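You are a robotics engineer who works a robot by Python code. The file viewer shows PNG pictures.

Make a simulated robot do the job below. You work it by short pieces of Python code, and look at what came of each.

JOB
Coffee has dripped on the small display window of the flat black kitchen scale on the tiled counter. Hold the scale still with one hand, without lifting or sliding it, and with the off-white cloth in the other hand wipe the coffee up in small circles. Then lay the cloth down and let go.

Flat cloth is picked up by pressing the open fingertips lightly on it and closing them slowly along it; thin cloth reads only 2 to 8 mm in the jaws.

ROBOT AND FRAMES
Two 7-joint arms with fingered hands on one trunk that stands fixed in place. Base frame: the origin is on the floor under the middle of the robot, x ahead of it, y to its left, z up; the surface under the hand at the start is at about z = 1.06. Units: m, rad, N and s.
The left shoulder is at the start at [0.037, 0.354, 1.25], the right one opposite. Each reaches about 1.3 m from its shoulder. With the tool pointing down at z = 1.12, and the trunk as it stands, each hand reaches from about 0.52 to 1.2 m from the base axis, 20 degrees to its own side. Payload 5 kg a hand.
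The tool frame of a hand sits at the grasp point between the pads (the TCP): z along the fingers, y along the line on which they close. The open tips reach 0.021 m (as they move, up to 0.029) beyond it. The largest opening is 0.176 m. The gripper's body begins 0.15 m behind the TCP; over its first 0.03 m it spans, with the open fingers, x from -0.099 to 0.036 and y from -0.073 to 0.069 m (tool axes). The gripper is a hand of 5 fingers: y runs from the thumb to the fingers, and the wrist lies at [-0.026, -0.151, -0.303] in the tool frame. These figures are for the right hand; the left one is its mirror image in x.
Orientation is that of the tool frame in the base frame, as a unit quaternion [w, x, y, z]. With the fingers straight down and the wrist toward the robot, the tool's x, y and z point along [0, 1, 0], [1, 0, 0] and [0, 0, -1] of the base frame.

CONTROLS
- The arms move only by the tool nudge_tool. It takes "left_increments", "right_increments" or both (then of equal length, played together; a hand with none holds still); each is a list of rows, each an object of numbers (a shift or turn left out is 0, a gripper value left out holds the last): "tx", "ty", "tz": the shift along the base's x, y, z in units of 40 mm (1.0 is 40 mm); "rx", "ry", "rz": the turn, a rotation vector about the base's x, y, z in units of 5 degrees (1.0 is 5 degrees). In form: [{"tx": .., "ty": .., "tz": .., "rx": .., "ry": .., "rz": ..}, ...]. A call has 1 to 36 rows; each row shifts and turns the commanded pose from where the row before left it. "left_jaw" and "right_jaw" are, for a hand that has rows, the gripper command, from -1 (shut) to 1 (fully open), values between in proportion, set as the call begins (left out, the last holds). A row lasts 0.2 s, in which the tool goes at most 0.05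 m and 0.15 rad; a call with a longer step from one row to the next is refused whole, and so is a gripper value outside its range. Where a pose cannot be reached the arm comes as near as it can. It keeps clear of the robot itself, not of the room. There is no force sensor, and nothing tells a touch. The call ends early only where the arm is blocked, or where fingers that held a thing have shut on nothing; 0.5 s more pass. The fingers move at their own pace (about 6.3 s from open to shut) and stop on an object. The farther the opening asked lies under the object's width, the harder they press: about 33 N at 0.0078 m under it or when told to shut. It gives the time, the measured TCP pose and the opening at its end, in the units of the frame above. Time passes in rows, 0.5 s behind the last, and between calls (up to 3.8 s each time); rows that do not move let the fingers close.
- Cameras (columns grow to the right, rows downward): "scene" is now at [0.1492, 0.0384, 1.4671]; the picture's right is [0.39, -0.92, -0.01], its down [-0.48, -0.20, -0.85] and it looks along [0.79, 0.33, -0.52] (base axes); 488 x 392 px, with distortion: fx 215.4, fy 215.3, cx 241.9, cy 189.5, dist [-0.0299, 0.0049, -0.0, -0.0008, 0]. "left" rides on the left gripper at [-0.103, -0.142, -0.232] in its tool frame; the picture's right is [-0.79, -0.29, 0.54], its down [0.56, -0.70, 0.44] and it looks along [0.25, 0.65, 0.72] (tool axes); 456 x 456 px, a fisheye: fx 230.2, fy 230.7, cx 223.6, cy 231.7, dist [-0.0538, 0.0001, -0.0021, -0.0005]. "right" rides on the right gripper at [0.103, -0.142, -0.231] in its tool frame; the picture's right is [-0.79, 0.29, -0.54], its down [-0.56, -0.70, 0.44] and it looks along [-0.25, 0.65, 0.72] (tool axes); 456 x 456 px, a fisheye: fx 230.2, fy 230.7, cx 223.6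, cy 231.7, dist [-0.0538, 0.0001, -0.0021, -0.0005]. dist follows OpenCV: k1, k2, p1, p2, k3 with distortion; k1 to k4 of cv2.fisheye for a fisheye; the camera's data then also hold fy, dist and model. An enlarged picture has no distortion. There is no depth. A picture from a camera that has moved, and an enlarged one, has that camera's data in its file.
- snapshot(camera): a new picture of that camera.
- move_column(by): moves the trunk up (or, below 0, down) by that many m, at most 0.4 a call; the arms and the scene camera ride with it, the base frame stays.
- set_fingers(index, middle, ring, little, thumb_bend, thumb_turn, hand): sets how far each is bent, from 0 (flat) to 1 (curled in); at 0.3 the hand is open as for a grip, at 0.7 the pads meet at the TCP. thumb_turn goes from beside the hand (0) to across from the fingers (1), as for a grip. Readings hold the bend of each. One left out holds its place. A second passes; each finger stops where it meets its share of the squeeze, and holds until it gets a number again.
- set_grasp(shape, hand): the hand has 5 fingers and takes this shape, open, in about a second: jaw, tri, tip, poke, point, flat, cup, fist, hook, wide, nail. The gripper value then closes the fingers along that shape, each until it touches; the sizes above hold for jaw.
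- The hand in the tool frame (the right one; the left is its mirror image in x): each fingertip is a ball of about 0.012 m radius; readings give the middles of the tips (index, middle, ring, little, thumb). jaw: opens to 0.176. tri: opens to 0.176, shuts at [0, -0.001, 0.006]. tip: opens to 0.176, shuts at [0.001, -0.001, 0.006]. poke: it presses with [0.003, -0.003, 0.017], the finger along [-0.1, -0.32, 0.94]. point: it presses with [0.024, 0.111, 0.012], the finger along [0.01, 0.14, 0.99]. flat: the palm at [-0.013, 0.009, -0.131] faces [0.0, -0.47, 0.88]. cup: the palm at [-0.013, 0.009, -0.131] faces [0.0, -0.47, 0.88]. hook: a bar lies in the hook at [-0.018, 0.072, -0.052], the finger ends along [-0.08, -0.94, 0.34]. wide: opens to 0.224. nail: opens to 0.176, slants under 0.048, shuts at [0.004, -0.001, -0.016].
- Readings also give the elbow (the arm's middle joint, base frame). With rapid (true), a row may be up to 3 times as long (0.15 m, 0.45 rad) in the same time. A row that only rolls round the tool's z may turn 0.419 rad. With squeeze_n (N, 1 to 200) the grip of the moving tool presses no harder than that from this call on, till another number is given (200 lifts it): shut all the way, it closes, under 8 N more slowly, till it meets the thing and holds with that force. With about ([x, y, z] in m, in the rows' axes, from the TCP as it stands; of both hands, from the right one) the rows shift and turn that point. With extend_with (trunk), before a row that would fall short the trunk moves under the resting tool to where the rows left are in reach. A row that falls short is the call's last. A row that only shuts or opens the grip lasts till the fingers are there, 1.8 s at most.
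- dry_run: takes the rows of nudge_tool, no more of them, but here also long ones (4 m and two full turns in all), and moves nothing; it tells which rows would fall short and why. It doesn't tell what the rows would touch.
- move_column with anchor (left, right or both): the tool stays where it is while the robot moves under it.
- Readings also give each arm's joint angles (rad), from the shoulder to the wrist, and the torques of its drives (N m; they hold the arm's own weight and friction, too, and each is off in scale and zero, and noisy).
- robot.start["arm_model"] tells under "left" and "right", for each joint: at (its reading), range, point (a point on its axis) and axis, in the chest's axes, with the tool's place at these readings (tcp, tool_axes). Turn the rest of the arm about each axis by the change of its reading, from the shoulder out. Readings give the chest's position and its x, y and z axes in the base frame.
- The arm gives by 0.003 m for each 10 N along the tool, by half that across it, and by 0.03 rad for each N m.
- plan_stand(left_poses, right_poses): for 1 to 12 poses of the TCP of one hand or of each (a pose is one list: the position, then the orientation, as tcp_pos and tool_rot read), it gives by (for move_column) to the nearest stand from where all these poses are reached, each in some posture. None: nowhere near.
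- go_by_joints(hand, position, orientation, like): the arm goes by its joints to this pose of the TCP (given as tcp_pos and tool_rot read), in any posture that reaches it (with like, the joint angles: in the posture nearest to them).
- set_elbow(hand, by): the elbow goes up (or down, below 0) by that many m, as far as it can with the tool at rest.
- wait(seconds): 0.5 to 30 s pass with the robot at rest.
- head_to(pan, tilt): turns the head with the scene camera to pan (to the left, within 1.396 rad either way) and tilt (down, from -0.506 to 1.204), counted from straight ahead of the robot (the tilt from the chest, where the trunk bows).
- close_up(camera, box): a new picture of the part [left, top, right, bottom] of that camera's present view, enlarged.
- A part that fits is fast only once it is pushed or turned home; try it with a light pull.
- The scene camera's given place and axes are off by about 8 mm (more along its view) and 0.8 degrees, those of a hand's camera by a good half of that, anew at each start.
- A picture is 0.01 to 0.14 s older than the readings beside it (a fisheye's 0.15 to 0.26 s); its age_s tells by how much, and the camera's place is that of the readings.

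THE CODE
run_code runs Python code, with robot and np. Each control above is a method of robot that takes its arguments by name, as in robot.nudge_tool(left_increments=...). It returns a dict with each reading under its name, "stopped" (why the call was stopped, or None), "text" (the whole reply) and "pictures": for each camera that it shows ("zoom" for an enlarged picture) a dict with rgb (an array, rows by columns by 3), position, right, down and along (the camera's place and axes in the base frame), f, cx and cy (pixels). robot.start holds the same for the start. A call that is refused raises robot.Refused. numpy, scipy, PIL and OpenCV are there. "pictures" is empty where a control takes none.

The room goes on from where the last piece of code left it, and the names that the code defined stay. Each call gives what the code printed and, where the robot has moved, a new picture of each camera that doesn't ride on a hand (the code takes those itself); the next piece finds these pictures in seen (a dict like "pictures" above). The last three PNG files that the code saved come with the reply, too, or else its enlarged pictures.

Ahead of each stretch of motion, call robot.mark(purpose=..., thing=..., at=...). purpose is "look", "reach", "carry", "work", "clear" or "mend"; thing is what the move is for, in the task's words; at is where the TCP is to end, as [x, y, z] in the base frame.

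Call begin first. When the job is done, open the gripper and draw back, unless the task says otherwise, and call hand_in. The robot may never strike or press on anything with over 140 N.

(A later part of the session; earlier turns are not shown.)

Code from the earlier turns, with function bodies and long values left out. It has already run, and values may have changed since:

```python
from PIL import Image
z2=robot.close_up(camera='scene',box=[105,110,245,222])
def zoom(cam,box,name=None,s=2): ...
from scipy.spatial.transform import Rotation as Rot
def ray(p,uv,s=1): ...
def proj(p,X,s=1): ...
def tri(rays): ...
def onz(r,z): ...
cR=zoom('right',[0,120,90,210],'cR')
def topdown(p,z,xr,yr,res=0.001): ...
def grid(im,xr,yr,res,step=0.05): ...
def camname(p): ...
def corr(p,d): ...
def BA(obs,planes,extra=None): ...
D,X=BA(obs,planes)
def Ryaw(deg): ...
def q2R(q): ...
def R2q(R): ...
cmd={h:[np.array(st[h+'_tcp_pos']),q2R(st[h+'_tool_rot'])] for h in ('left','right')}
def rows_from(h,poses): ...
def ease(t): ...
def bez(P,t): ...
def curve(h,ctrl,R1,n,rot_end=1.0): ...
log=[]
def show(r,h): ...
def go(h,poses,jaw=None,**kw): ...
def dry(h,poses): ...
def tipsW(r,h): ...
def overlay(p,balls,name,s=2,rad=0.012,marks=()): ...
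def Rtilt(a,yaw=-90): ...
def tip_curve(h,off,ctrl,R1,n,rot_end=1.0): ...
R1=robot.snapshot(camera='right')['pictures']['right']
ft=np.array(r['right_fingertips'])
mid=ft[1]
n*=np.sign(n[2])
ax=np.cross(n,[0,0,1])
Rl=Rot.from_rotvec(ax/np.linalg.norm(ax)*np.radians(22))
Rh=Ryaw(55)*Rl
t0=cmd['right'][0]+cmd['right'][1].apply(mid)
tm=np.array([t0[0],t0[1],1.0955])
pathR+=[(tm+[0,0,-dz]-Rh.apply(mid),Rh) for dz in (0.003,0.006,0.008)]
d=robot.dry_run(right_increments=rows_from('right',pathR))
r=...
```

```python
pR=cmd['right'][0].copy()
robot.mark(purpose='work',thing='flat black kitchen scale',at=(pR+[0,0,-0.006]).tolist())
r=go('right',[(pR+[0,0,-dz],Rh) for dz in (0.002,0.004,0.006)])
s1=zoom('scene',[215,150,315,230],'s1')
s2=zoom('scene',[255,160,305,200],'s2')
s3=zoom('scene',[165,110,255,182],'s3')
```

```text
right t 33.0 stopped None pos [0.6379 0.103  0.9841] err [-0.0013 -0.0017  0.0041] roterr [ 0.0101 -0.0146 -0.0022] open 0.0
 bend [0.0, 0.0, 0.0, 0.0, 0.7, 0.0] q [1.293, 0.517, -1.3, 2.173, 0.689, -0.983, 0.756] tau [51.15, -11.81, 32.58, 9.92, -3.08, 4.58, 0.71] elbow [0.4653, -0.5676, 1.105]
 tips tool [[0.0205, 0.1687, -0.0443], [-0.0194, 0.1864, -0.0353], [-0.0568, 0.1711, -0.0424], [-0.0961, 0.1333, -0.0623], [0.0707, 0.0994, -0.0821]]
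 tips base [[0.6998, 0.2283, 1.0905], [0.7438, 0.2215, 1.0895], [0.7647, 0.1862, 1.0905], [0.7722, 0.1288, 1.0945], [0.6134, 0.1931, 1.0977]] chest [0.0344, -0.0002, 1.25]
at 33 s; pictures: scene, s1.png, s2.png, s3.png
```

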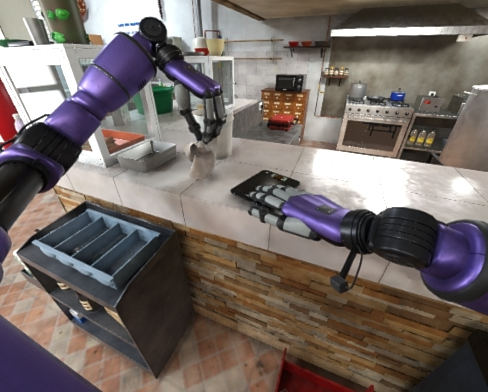

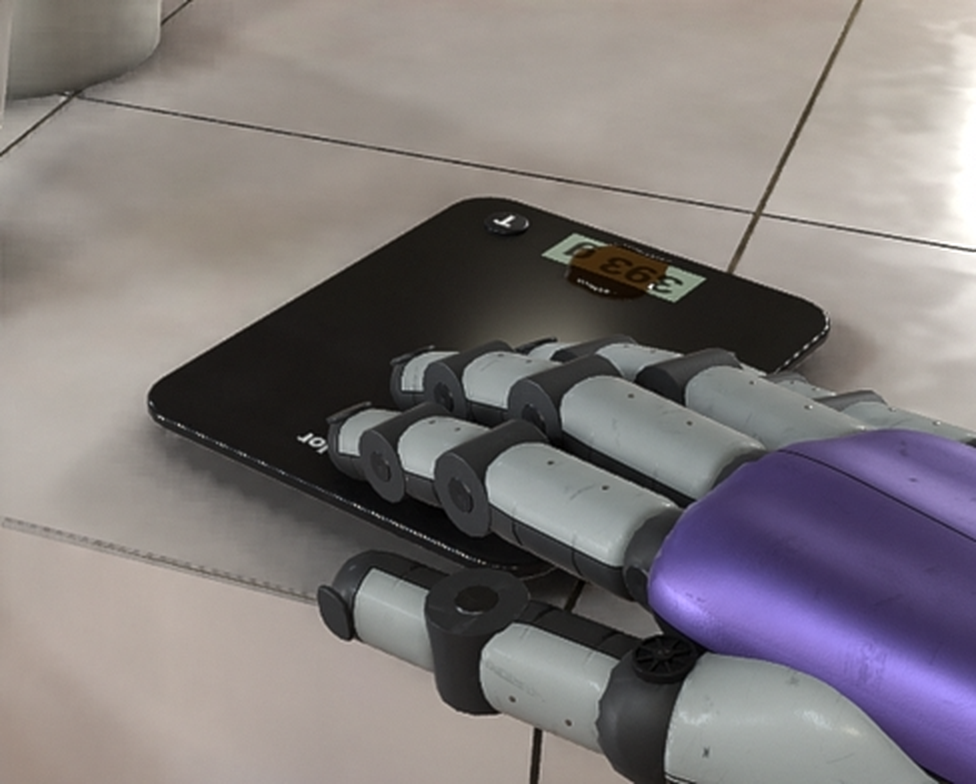

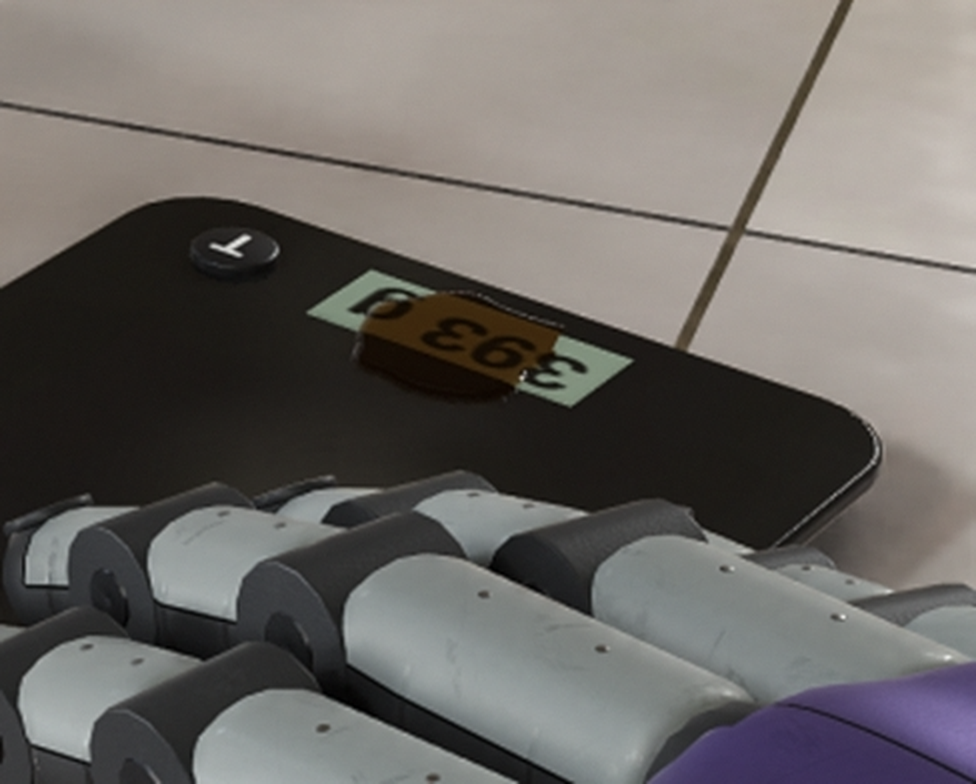

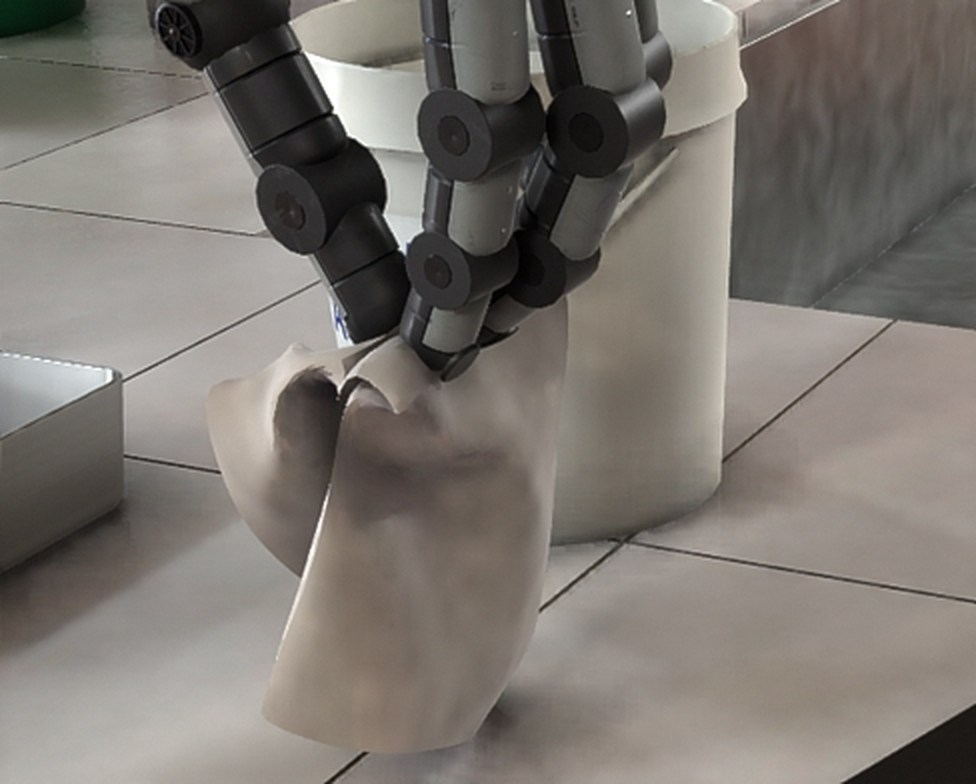

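```python
S=corr(s2,D['S'])
ol=np.array([onz(ray(S,uv,2),1.0805) for uv in [(352,355),(378,305),(455,291),(562,330),(553,365),(515,395),(465,403),(400,388)]])
print(ol,ol.mean(0)); print('button',onz(ray(S,(234,248),2),1.0835),onz(ray(S,(278,252),2),1.0835))
ref_s1=s1; ref_s2=s2
Rw=Rtilt(10)
pw=np.array([0.862,0.178,1.108])
pathL=curve('left',[[0.86,0.37,1.25],[0.864,0.25,1.24],[0.862,0.20,1.16],pw],Rw,16,0.8)
# right: a little more pressure, pivoting so that the fingers keep their slope
pR,RR=cmd['right']; tR=pR+RR.apply(mid)
Rh2=Ryaw(55)*Rot.from_rotvec(ax/np.linalg.norm(ax)*np.radians(21.2))
pathR=tip_curve('right',mid,[tR+[0,0,-0.007]],Rh2,5); pathR+=[pathR[-1]]*11
rl,rr=rows_from('left',pathL),rows_from('right',pathR)
d=robot.dry_run(left_increments=rl,right_increments=rr); print(d['text'])
if 'every row is in reach' in d['text']:
    robot.mark(purpose='carry',thing='off-white cloth',at=pw.tolist())
    r=robot.nudge_tool(left_increments=rl,right_increments=rr); log.append(r)
    cmd['left']=list(pathL[-1]); cmd['right']=list(pathR[-1]); show(r,'left'); show(r,'right')
    s1=zoom('scene',[215,140,315,220],'s1')
    L1=robot.snapshot(camera='left')['pictures']['left']
    Image.fromarray(L1['rgb']).resize((912,912),Image.LANCZOS).save('L1.png')
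    s2=zoom('scene',[255,155,305,195],'s2')
```

```text
[[0.8532 0.2017 1.0805]
 [0.8754 0.2024 1.0805]
 [0.8868 0.1897 1.0805]
 [0.8783 0.1662 1.0805]
 [0.8635 0.1646 1.0805]
 [0.8491 0.1686 1.0805]
 [0.8425 0.1767 1.0805]
 [0.8437 0.1896 1.0805]] [0.8616 0.1824 1.0805]
button [0.8831 0.2345 1.0835] [0.8847 0.2258 1.0835]
every row is in reach
left fingertips at the last pose, as now bent (base frame): [[0.849, 0.163, 1.102], [0.879, 0.164, 1.103], [0.908, 0.171, 1.109], [0.934, 0.172, 1.13], [0.859, 0.19, 1.103]]
right fingertips at the last pose, as now bent (base frame): [[0.7, 0.231, 1.078], [0.744, 0.223, 1.076], [0.765, 0.188, 1.077], [0.772, 0.13, 1.083], [0.613, 0.195, 1.087]]
left t 36.7 stopped None pos [0.8604 0.179  1.1098] err [-0.0016  0.001   0.0018] roterr [ 0.0003 -0.0003 -0.004 ] open 0.0034
 bend [0.68, 0.7, 0.71, 0.71, 0.69, 1.0] q [1.494, 0.496, -0.942, 1.161, 1.874, -1.524, -0.899] tau [73.2, 1.66, 26.16, 8.53, 3.26, 3.17, 0.11] elbow [0.4875, 0.5646, 1.2061]
 tips tool [[-0.0116, 0.014, 0.0088], [0.0188, 0.0135, 0.0069], [0.0477, 0.0057, -0.0005], [0.0736, 0.01, -0.0209], [-0.0008, -0.0116, 0.0037]]
 tips base [[0.8487, 0.1637, 1.1036], [0.8791, 0.1644, 1.1054], [0.9081, 0.1733, 1.1113], [0.934, 0.1725, 1.1321], [0.8596, 0.1898, 1.1041]] chest [0.0339, -0.0003, 1.2504]
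right t 36.7 stopped None pos [0.6358 0.1026 0.9813] err [-0.0025 -0.0009  0.0061] roterr [ 0.0324 -0.0283 -0.0024] open 0.0
 bend [0.0, 0.0, 0.0, 0.0, 0.7, 0.0] q [1.281, 0.524, -1.3, 2.176, 0.675, -0.967, 0.756] tau [46.96, -11.98, 28.76, 9.51, -1.94, 3.25, 0.54] elbow [0.4596, -0.5741, 1.103]
 tips tool [[0.0204, 0.168, -0.0435], [-0.0187, 0.1854, -0.034], [-0.0568, 0.1711, -0.0424], [-0.0961, 0.1333, -0.0623], [0.0707, 0.0994, -0.0821]]
 tips base [[0.697, 0.2264, 1.0884], [0.7404, 0.22, 1.087], [0.762, 0.1846, 1.0893], [0.7695, 0.1271, 1.0927], [0.6107, 0.1914, 1.0958]] chest [0.0339, -0.0003, 1.2504]
at 37 s; pictures: scene, s1.png, L1.png, s2.png
```

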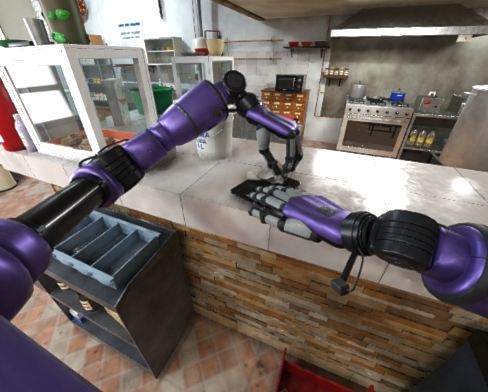

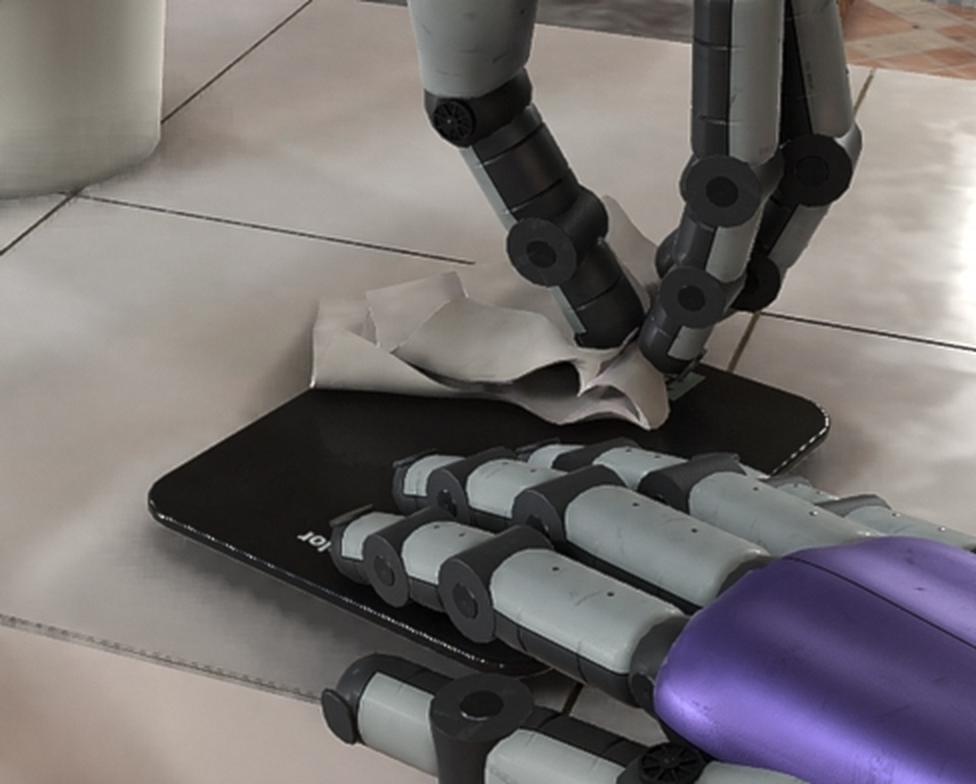

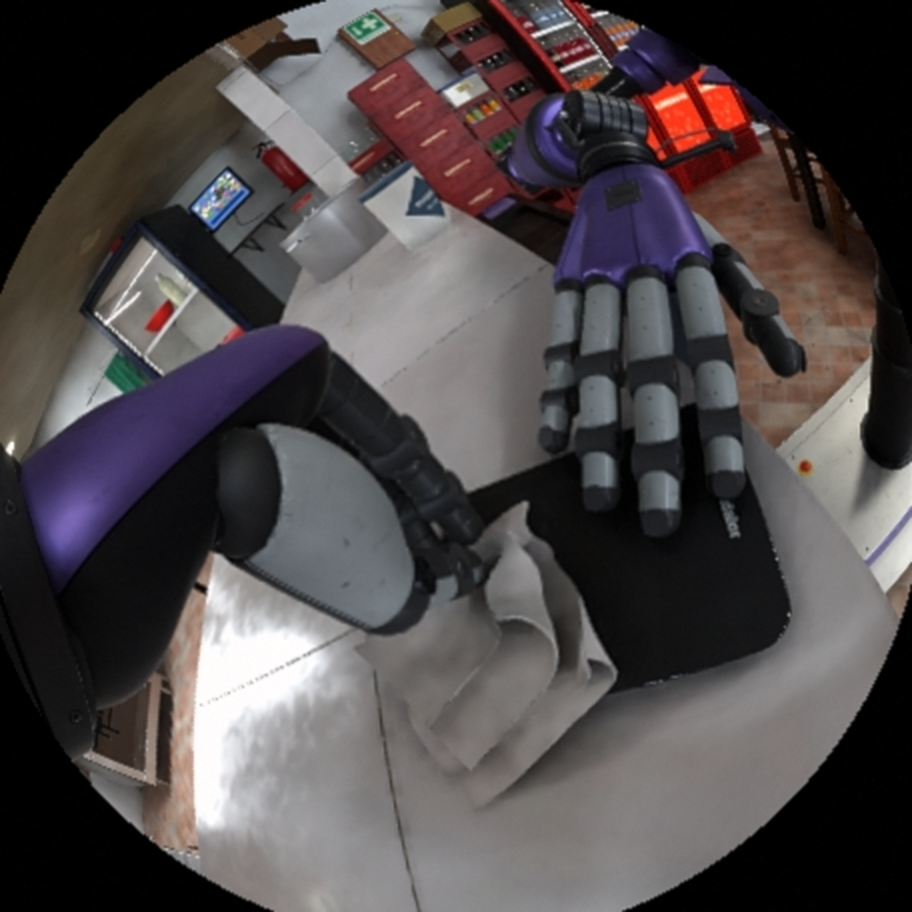

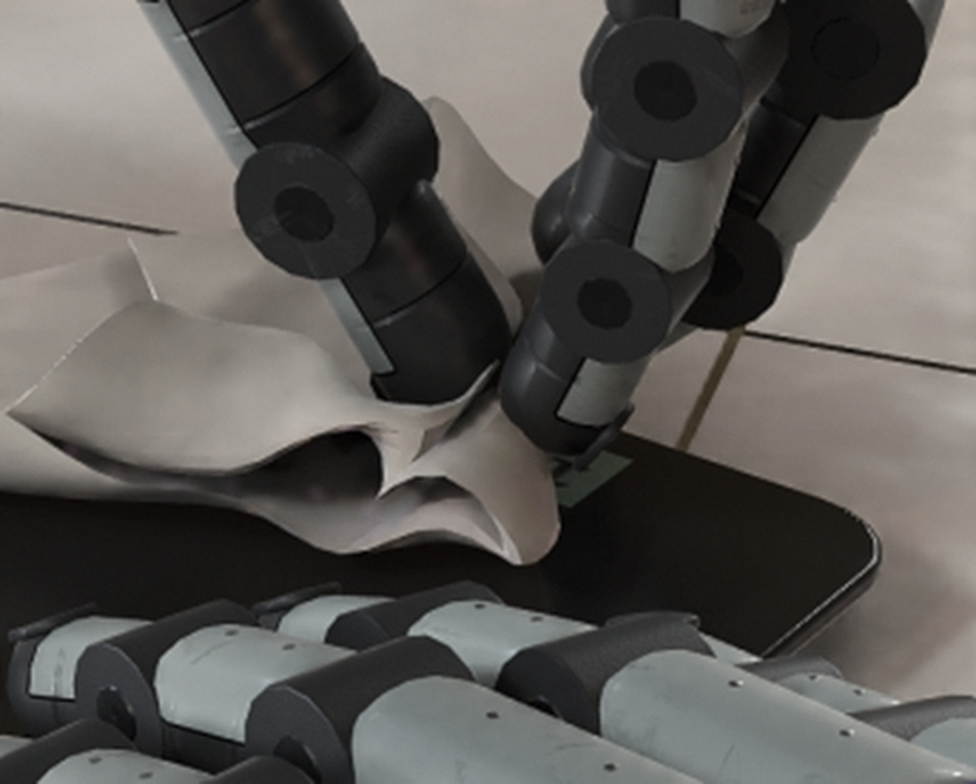

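```python
C=np.array([0.862,0.171]); rad=0.013
def circ(k,z,rr=rad,N=8): 
    a=np.pi/2+2*np.pi*k/N
    return (np.array([C[0]+rr*np.cos(a),C[1]+rr*np.sin(a),z]),Rw)
zw=1.1035
poses=[circ(k,1.108+(zw-1.108)*min(k/2,1),0.007+(rad-0.007)*min(k/2,1)) for k in range(1,17)]
robot.mark(purpose='work',thing='coffee on the display window',at=poses[-1][0].tolist())
r=go('left',poses); show(r,'right')
s1=zoom('scene',[215,140,315,220],'s1')
l1=zoom('left',[170,220,360,410],'l1')
s2=zoom('scene',[255,155,305,195],'s2')
```

```text
left t 40.4 stopped None pos [0.8602 0.183  1.1053] err [-0.0018 -0.001   0.0018] roterr [-0.0037 -0.0081 -0.0013] open 0.0026
 bend [0.68, 0.7, 0.71, 0.71, 0.69, 1.0] q [1.482, 0.506, -0.932, 1.175, 1.869, -1.52, -0.901] tau [72.8, 1.7, 25.67, 8.96, 2.87, 2.06, 0.1] elbow [0.4853, 0.5712, 1.2027]
 tips tool [[-0.0112, 0.0145, 0.0077], [0.0201, 0.0131, 0.0075], [0.0477, 0.0057, -0.0005], [0.0741, 0.0085, -0.0212], [-0.0027, -0.011, 0.0028]]
 tips base [[0.849, 0.1674, 1.1002], [0.8803, 0.1688, 1.1004], [0.9079, 0.1774, 1.1072], [0.9341, 0.1783, 1.1283], [0.8576, 0.1933, 1.1006]] chest [0.034, -0.0005, 1.2503]
right t 40.4 stopped None pos [0.6358 0.1025 0.9812] err [-0.0025 -0.001   0.006 ] roterr [ 0.0343 -0.0276  0.0024] open 0.1681
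 bend [0.0, 0.0, 0.0, 0.0, 0.7, 0.0] q [1.283, 0.524, -1.3, 2.176, 0.679, -0.967, 0.756] tau [48.26, -11.86, 27.94, 8.84, -1.9, 2.87, 0.44] elbow [0.4623, -0.5717, 1.1014]
 tips tool [[0.0204, 0.168, -0.0435], [-0.0186, 0.1862, -0.0347], [-0.0568, 0.1711, -0.0424], [-0.0961, 0.1333, -0.0623], [0.0707, 0.0994, -0.0821]]
 tips base [[0.6965, 0.2264, 1.0884], [0.74, 0.2206, 1.088], [0.7617, 0.1849, 1.0892], [0.7695, 0.1275, 1.0925], [0.6103, 0.191, 1.0958]] chest [0.034, -0.0005, 1.2503]
at 41 s; pictures: scene, s1.png, l1.png, s2.png
```

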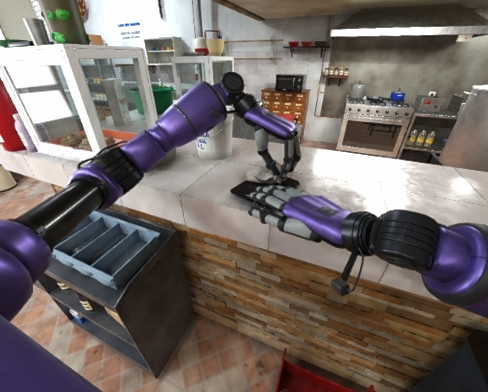

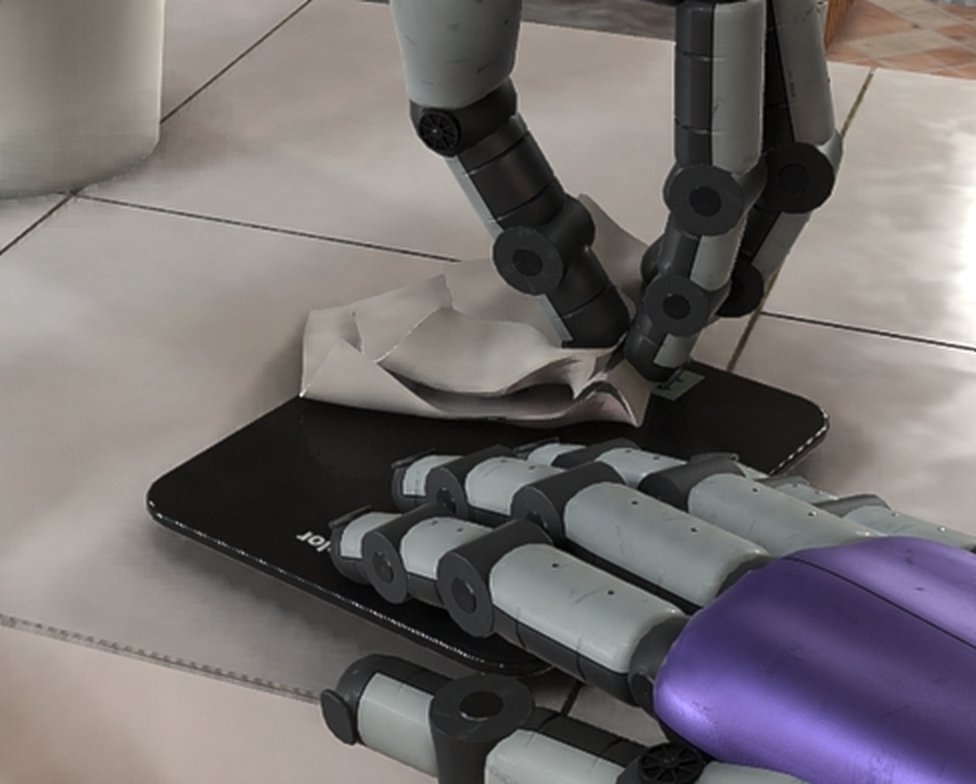

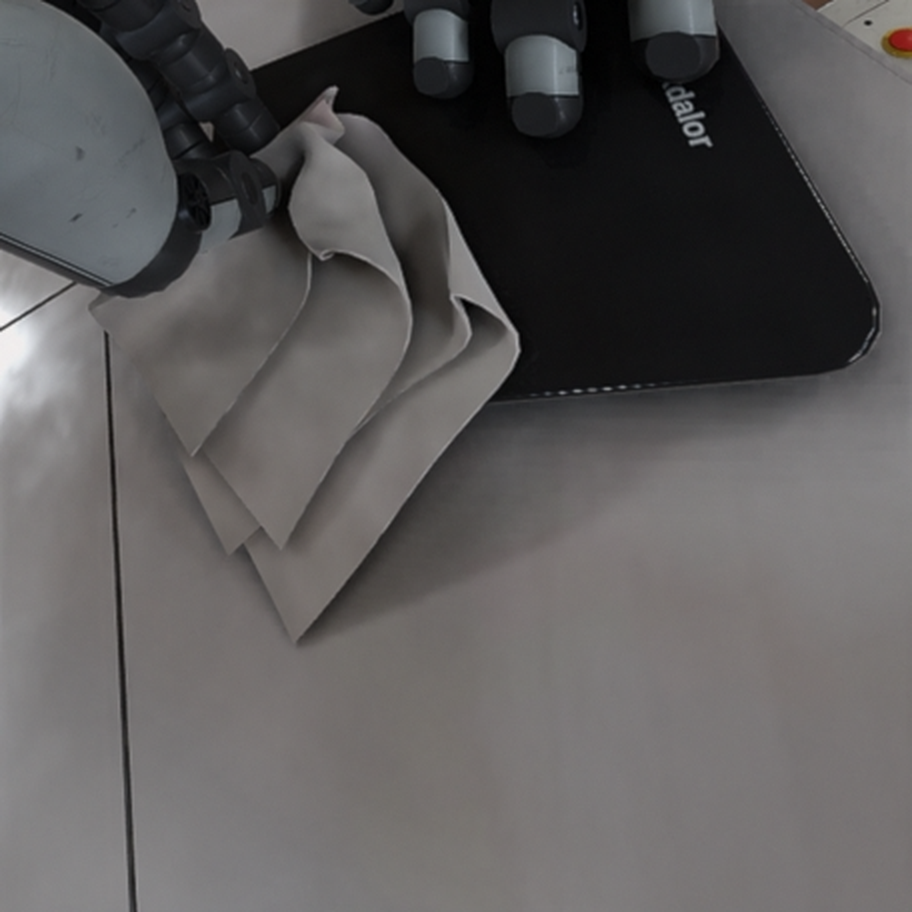

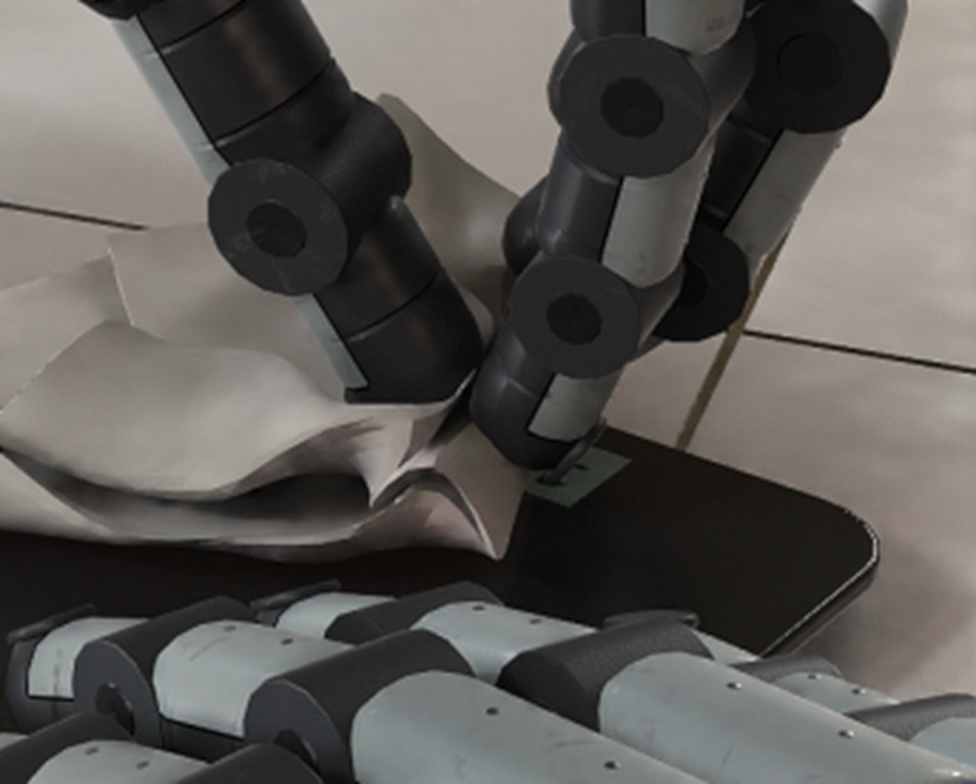

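```python
zw=1.102
poses=[circ(k,zw,0.014) for k in range(1,33)]
robot.mark(purpose='work',thing='coffee on the display window',at=poses[-1][0].tolist())
r=go('left',poses); show(r,'right')
s1=zoom('scene',[215,140,315,220],'s1')
l1=zoom('left',[170,220,360,410],'l1')
s2=zoom('scene',[255,155,305,195],'s2')
```

```text
left t 47.5 stopped None pos [0.8614 0.1828 1.1056] err [-0.0006 -0.0022  0.0036] roterr [-0.0037 -0.0062 -0.0015] open 0.0001
 bend [0.67, 0.7, 0.71, 0.71, 0.69, 1.0] q [1.482, 0.506, -0.932, 1.169, 1.869, -1.52, -0.904] tau [70.71, 2.57, 25.27, 9.3, 2.66, 1.72, 0.0] elbow [0.4854, 0.5686, 1.2035]
 tips tool [[-0.012, 0.0147, 0.0091], [0.0194, 0.0109, 0.0081], [0.0477, 0.0057, -0.0005], [0.0741, 0.0085, -0.0212], [-0.0031, -0.0097, 0.0031]]
 tips base [[0.8494, 0.1667, 1.0992], [0.8808, 0.1706, 1.0997], [0.9091, 0.1772, 1.1074], [0.9354, 0.1781, 1.1284], [0.8583, 0.1918, 1.1008]] chest [0.034, -0.0006, 1.25]
right t 47.5 stopped None pos [0.6357 0.1025 0.9812] err [-0.0026 -0.001   0.006 ] roterr [ 0.0337 -0.0295  0.0021] open 0.1681
 bend [0.0, 0.0, 0.0, 0.0, 0.7, 0.0] q [1.283, 0.524, -1.3, 2.176, 0.677, -0.969, 0.756] tau [47.74, -10.77, 29.28, 7.71, -2.02, 3.05, 0.52] elbow [0.462, -0.5733, 1.1039]
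 tips tool [[0.0208, 0.1675, -0.0434], [-0.0183, 0.1854, -0.0333], [-0.0568, 0.1711, -0.0424], [-0.0962, 0.1334, -0.0639], [0.0707, 0.0994, -0.0821]]
 tips base [[0.6957, 0.2263, 1.0882], [0.7394, 0.2207, 1.0865], [0.7614, 0.1849, 1.0894], [0.7689, 0.127, 1.0943], [0.6101, 0.1911, 1.0957]] chest [0.034, -0.0006, 1.25]
at 48 s; pictures: scene, s1.png, l1.png, s2.png
```

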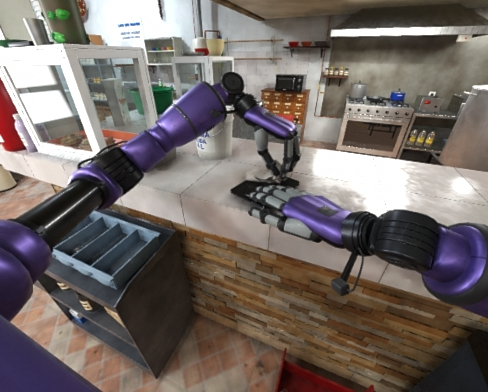

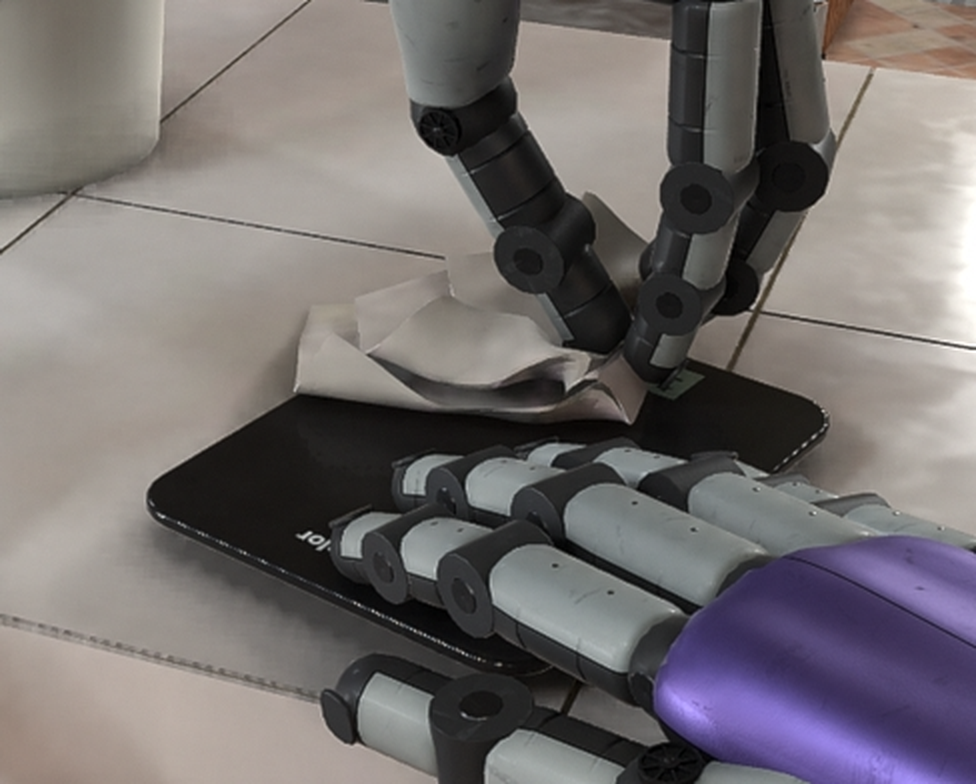

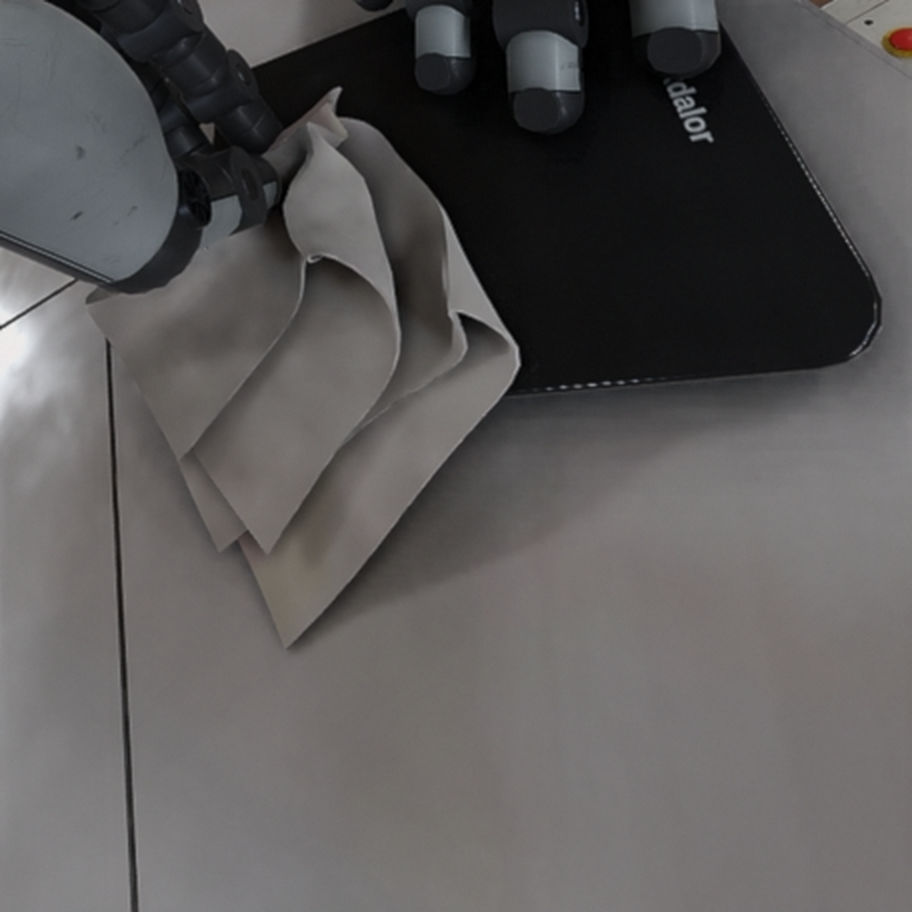

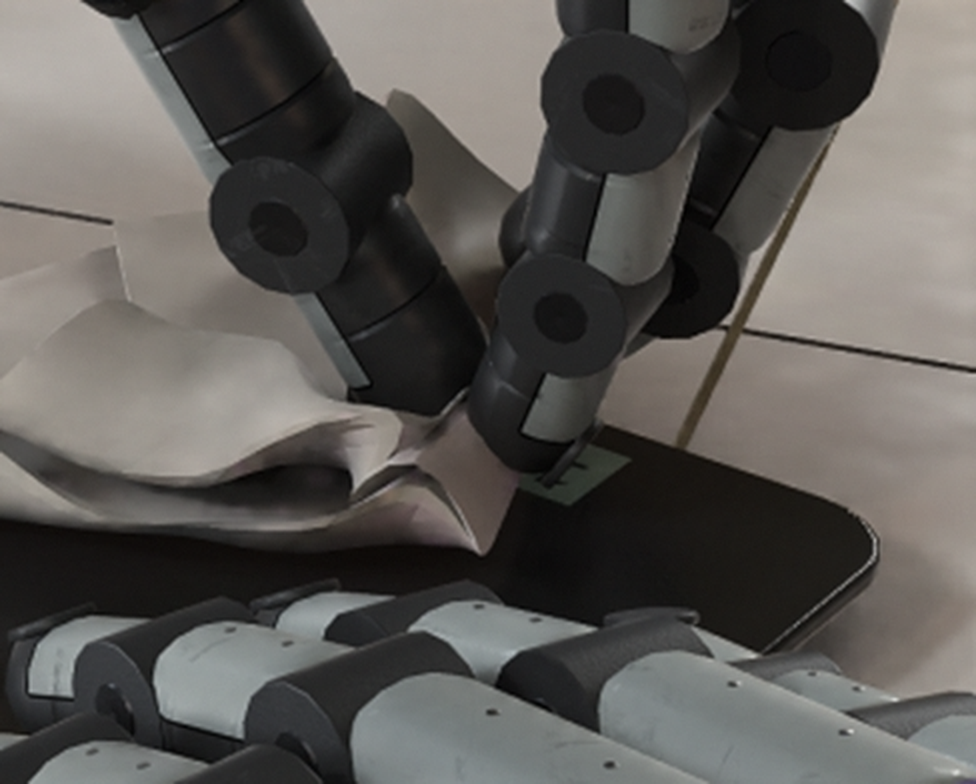

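```python
pe=np.array([0.860,0.222,1.165])
robot.mark(purpose='carry',thing='off-white cloth',at=pe.tolist())
r=go('left',curve('left',[[0.862,0.187,1.14],pe],Rw,7)); show(r,'right')
s1=zoom('scene',[215,130,315,210],'s1')
l1=zoom('left',[170,220,330,380],'l1')
s2=zoom('scene',[255,160,305,200],'s2')
```

```text
left t 49.6 stopped None pos [0.8571 0.2221 1.1667] err [-0.0029  0.0001  0.0017] roterr [-0.0037 -0.0045 -0.0056] open 0.0001
 bend [0.67, 0.71, 0.71, 0.71, 0.7, 1.0] q [1.557, 0.524, -0.913, 1.117, 1.908, -1.607, -0.906] tau [77.01, 1.91, 27.32, 9.71, 3.86, 3.08, 0.06] elbow [0.486, 0.5799, 1.2361]
 tips tool [[-0.0122, 0.0145, 0.0089], [0.0187, 0.0088, 0.0071], [0.0477, 0.0057, -0.0005], [0.0741, 0.0085, -0.0212], [-0.0015, -0.0092, 0.0028]]
 tips base [[0.8448, 0.2063, 1.1605], [0.8758, 0.2121, 1.1614], [0.9048, 0.2163, 1.1684], [0.9311, 0.2171, 1.1894], [0.8557, 0.2307, 1.1623]] chest [0.0341, -0.0005, 1.2505]
right t 49.6 stopped None pos [0.6356 0.1024 0.9811] err [-0.0027 -0.0011  0.0059] roterr [ 0.0338 -0.0291  0.0002] open 0.0
 bend [0.0, 0.0, 0.0, 0.0, 0.7, 0.0] q [1.279, 0.524, -1.3, 2.178, 0.674, -0.967, 0.756] tau [48.38, -11.79, 28.76, 7.84, -2.1, 2.93, 0.52] elbow [0.462, -0.5733, 1.1039]
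 tips tool [[0.0209, 0.1683, -0.0424], [-0.0183, 0.1854, -0.0333], [-0.0568, 0.1711, -0.0424], [-0.0962, 0.1334, -0.0639], [0.0707, 0.0994, -0.0821]]
 tips base [[0.6964, 0.2271, 1.0875], [0.7396, 0.2204, 1.0864], [0.7615, 0.1846, 1.0893], [0.7689, 0.1266, 1.0941], [0.6102, 0.191, 1.0957]] chest [0.0341, -0.0005, 1.2505]
at 51 s; pictures: scene, s1.png, l1.png, s2.png
```

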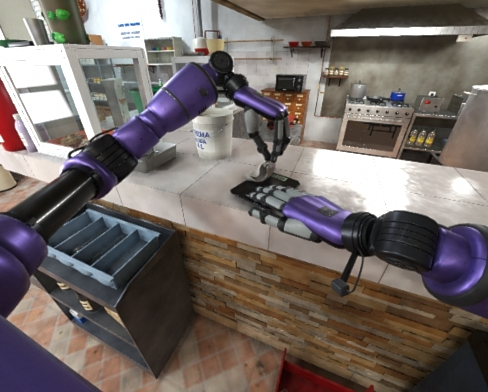

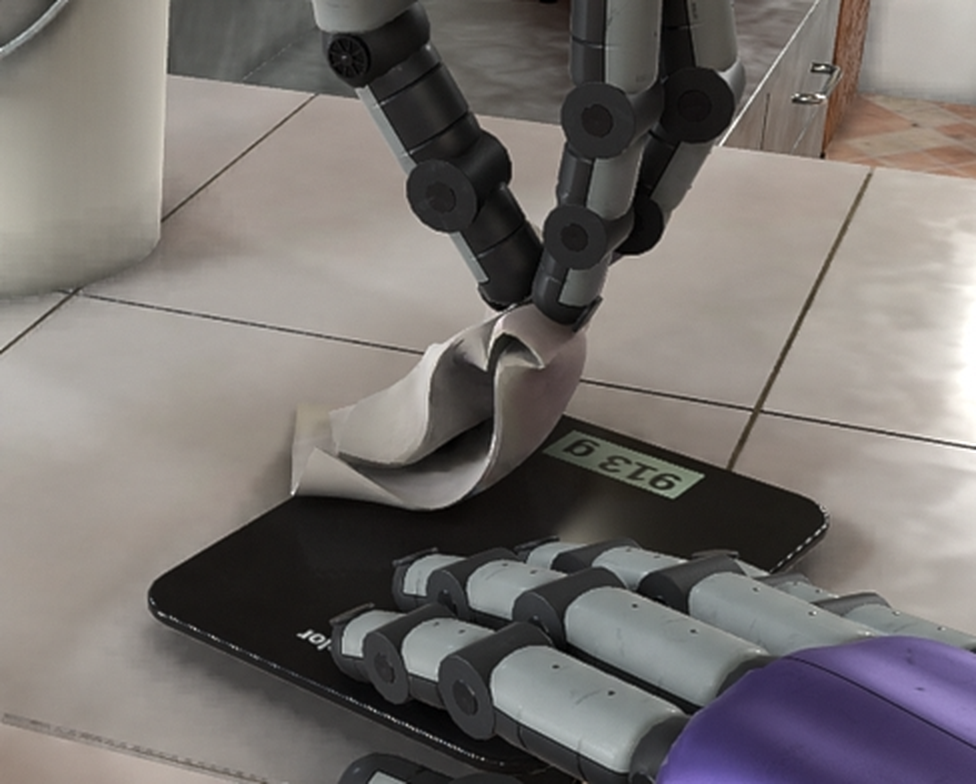

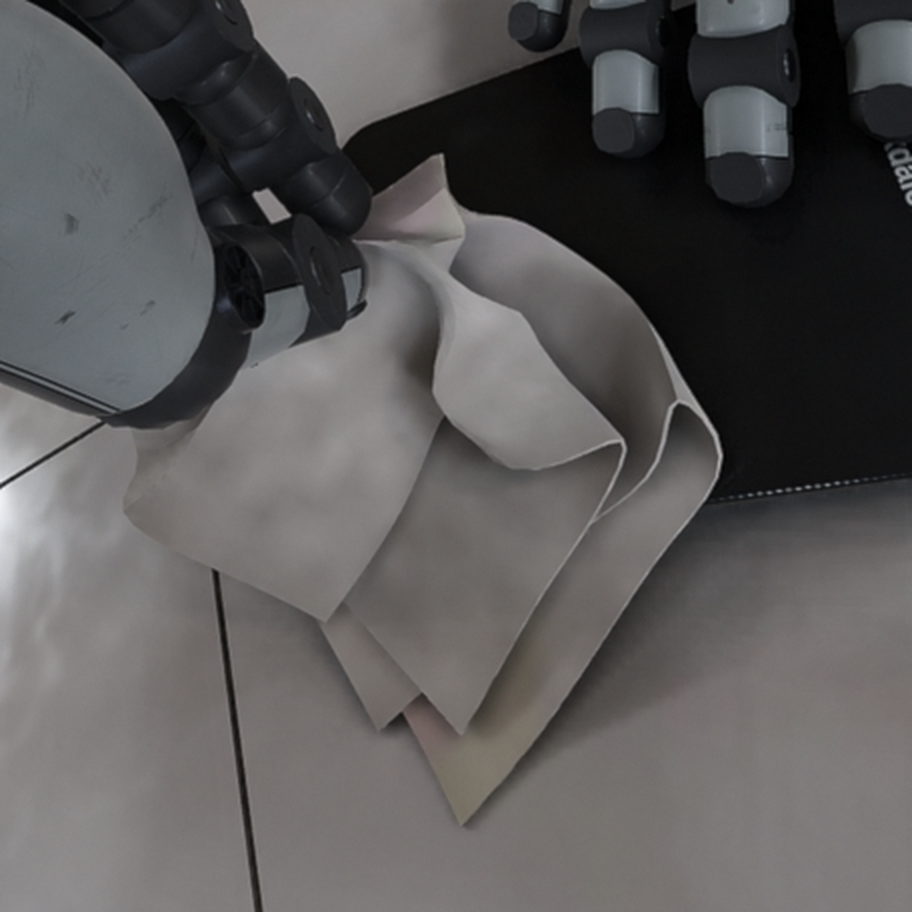

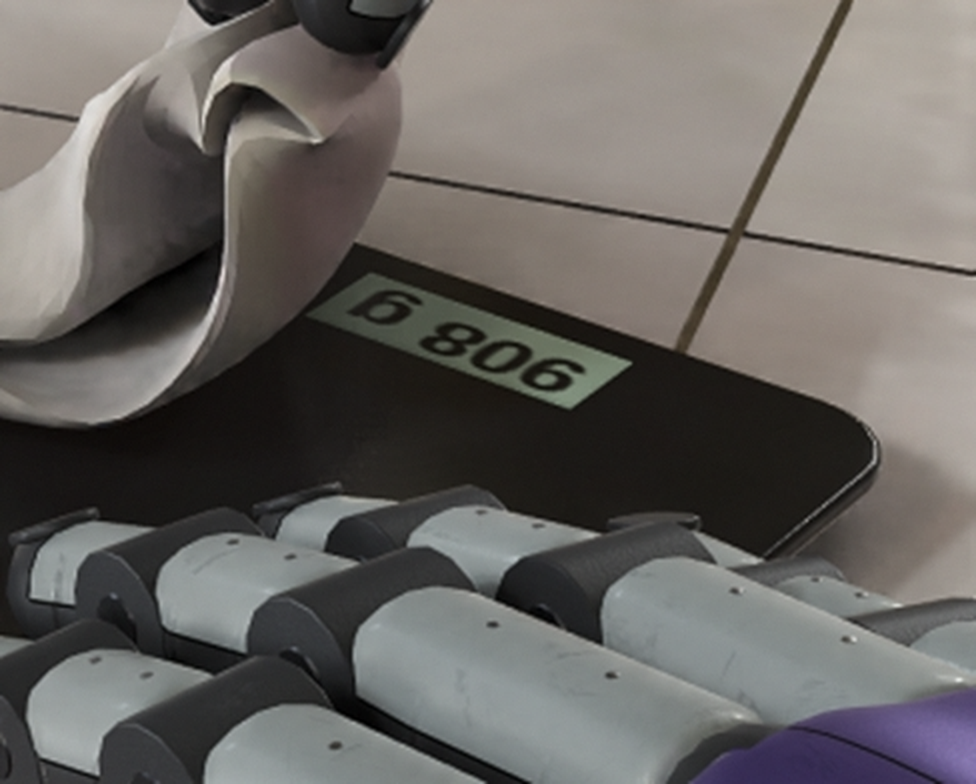

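```python
def bright(cam,box,name,g=0.5,n=3):
    ims=[robot.close_up(camera=cam,box=box)['pictures']['zoom']['rgb'].astype(float) for _ in range(n)]
    im=(np.mean(ims,0)/255)**g*255
    h,w=im.shape[:2]; Image.fromarray(im.astype(np.uint8)).resize((w*2,h*2),Image.LANCZOS).save(name+'.png')
bright('scene',[263,166,295,192],'b1')
Image.fromarray((((ref_s2['rgb']/255.)**0.5)*255).astype(np.uint8)).resize((976,784),Image.LANCZOS).save('b0.png')
```

```text
at 51 s; pictures: b1.png, b0.png
```

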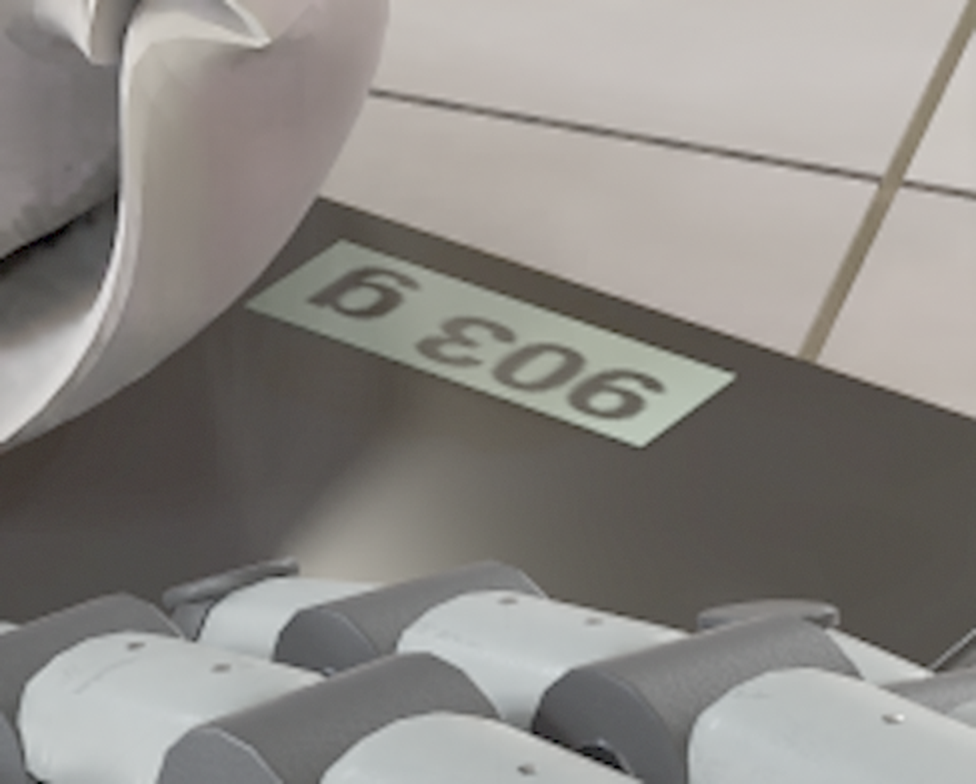

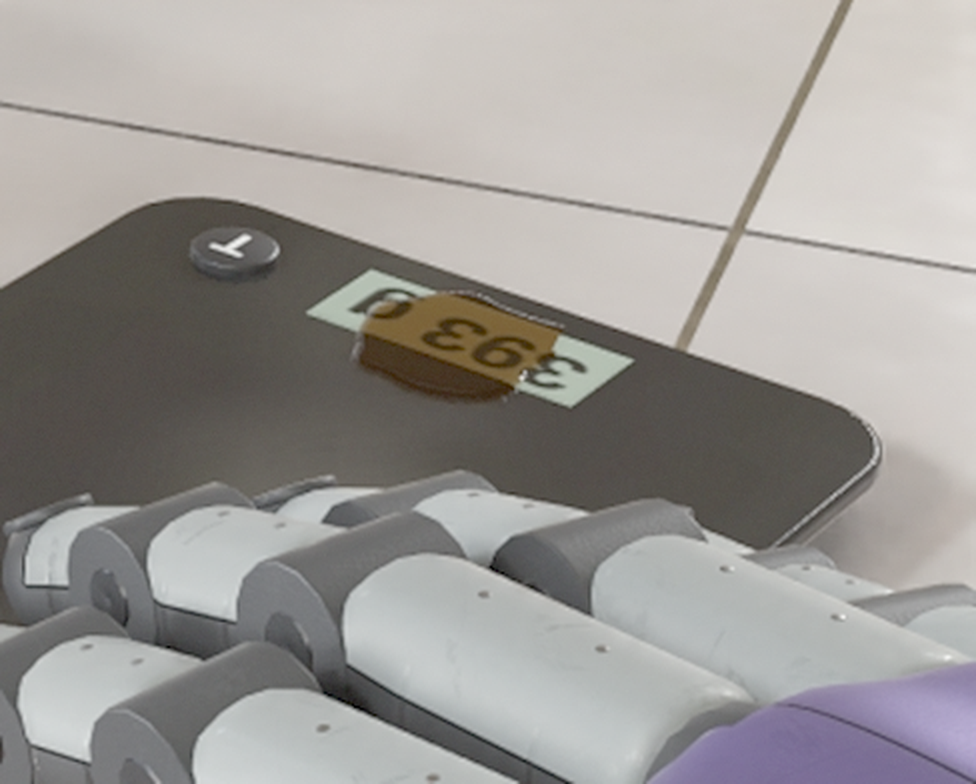

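```python
Lc=corr(l1,D['L'])
print('tail corners',onz(ray(Lc,(720,460),2),1.088),onz(ray(Lc,(463,825),2),1.078))
zb=corr(z2['pictures']['zoom'],D['S'])
print('bucket base front',onz(ray(zb,(380,177)),1.063),'L',onz(ray(zb,(328,163)),1.063),'R',onz(ray(zb,(440,158)),1.063))
for z in (1.23,1.25): print(z,'rim L',onz(ray(zb,(301,12)),z),'rim R',onz(ray(zb,(447,8)),z),'front',onz(ray(zb,(365,27)),z), 'R cam', onz(ray(corr(cR,D['R']),(288,330),2),z),onz(ray(corr(cR,D['R']),(420,475),2),z),onz(ray(corr(cR,D['R']),(600,528),2),z))
Rd=Rtilt(10,-68)
pd=np.array([0.760,0.468,1.093])
from scipy.interpolate import CubicSpline
wp=np.array([cmd['left'][0],[0.845,0.275,1.222],[0.79,0.39,1.242],[0.748,0.495,1.228],[0.738,0.523,1.19],[0.748,0.498,1.14],pd])
s=np.r_[0,np.cumsum(np.linalg.norm(np.diff(wp,axis=0),axis=1)**0.6)]; cs=CubicSpline(s/s[-1],wp)
N=20; rv=(Rd*Rw.inv()).as_rotvec()
def e2(t): return 0.5*t+0.5*ease(t)
pathL=[(cs(e2(i/N)),Rot.from_rotvec(rv*ease((i/N-0.15)/0.45))*Rw) for i in range(1,N+1)]
for p,R in pathL[1::2]:
    k=p+R.apply([0.1,0.06,-0.08]); print(p,'knuckle',k,'to bucket axis %.3f'%np.linalg.norm(k[:2]-[1.01,0.54]),'wrist',p+R.apply([0.026,-0.151,-0.303]))
dry('left',pathL)
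```

```text
tail corners [0.7895 0.2901 1.088 ] [0.8955 0.3373 1.078 ]
bucket base front [0.955  0.5123 1.063 ] L [0.9715 0.6046 1.063 ] R [1.0458 0.4648 1.063 ]
1.23 rim L [1.1236 0.7256 1.23  ] rim R [1.2263 0.53   1.23  ] front [1.0712 0.5853 1.23  ] R cam [1.0051 0.6708 1.23  ] [0.9665 0.5485 1.23  ] [1.058  0.4931 1.23  ]
1.25 rim L [1.0413 0.6674 1.25  ] rim R [1.1353 0.4884 1.25  ] front [0.9933 0.539  1.25  ] R cam [0.9785 0.6332 1.25  ] [0.9425 0.5194 1.25  ] [1.0276 0.4678 1.25  ]
[0.8591 0.2368 1.1922] knuckle [0.9591 0.1916 1.2814] to bucket axis 0.352 wrist [0.8851 0.4381 1.4644]
[0.8486 0.2667 1.2177] knuckle [0.9491 0.2227 1.3069] to bucket axis 0.323 wrist [0.8723 0.4683 1.4899]
[0.826  0.315  1.2347] knuckle [0.9298 0.2796 1.3239] to bucket axis 0.272 wrist [0.8325 0.5179 1.5068]
[0.795  0.3791 1.2416] knuckle [0.9025 0.3574 1.3308] to bucket axis 0.212 wrist [0.7753 0.5812 1.5137]
[0.7654 0.4489 1.241 ] knuckle [0.8748 0.4395 1.3302] to bucket axis 0.168 wrist [0.723  0.6474 1.5131]
[0.7445 0.5045 1.2216] knuckle [0.8542 0.5001 1.3108] to bucket axis 0.161 wrist [0.6932 0.7009 1.4938]
[0.7383 0.5224 1.1822] knuckle [0.848  0.5179 1.2714] to bucket axis 0.164 wrist [0.687  0.7188 1.4543]
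[0.7469 0.5009 1.1437] knuckle [0.8565 0.4965 1.2329] to bucket axis 0.160 wrist [0.6955 0.6973 1.4159]
[0.7561 0.4774 1.1134] knuckle [0.8657 0.473  1.2026] to bucket axis 0.159 wrist [0.7048 0.6738 1.3856]
[0.76  0.468 1.093] knuckle [0.8696 0.4636 1.1822] to bucket axis 0.160 wrist [0.7087 0.6644 1.3652]
every row is in reach
left fingertips at the last pose, as now bent (base frame): [[0.755, 0.45, 1.086], [0.779, 0.467, 1.087], [0.805, 0.481, 1.094], [0.829, 0.491, 1.115], [0.754, 0.476, 1.088]]
at 51 s; pictures: scene
```

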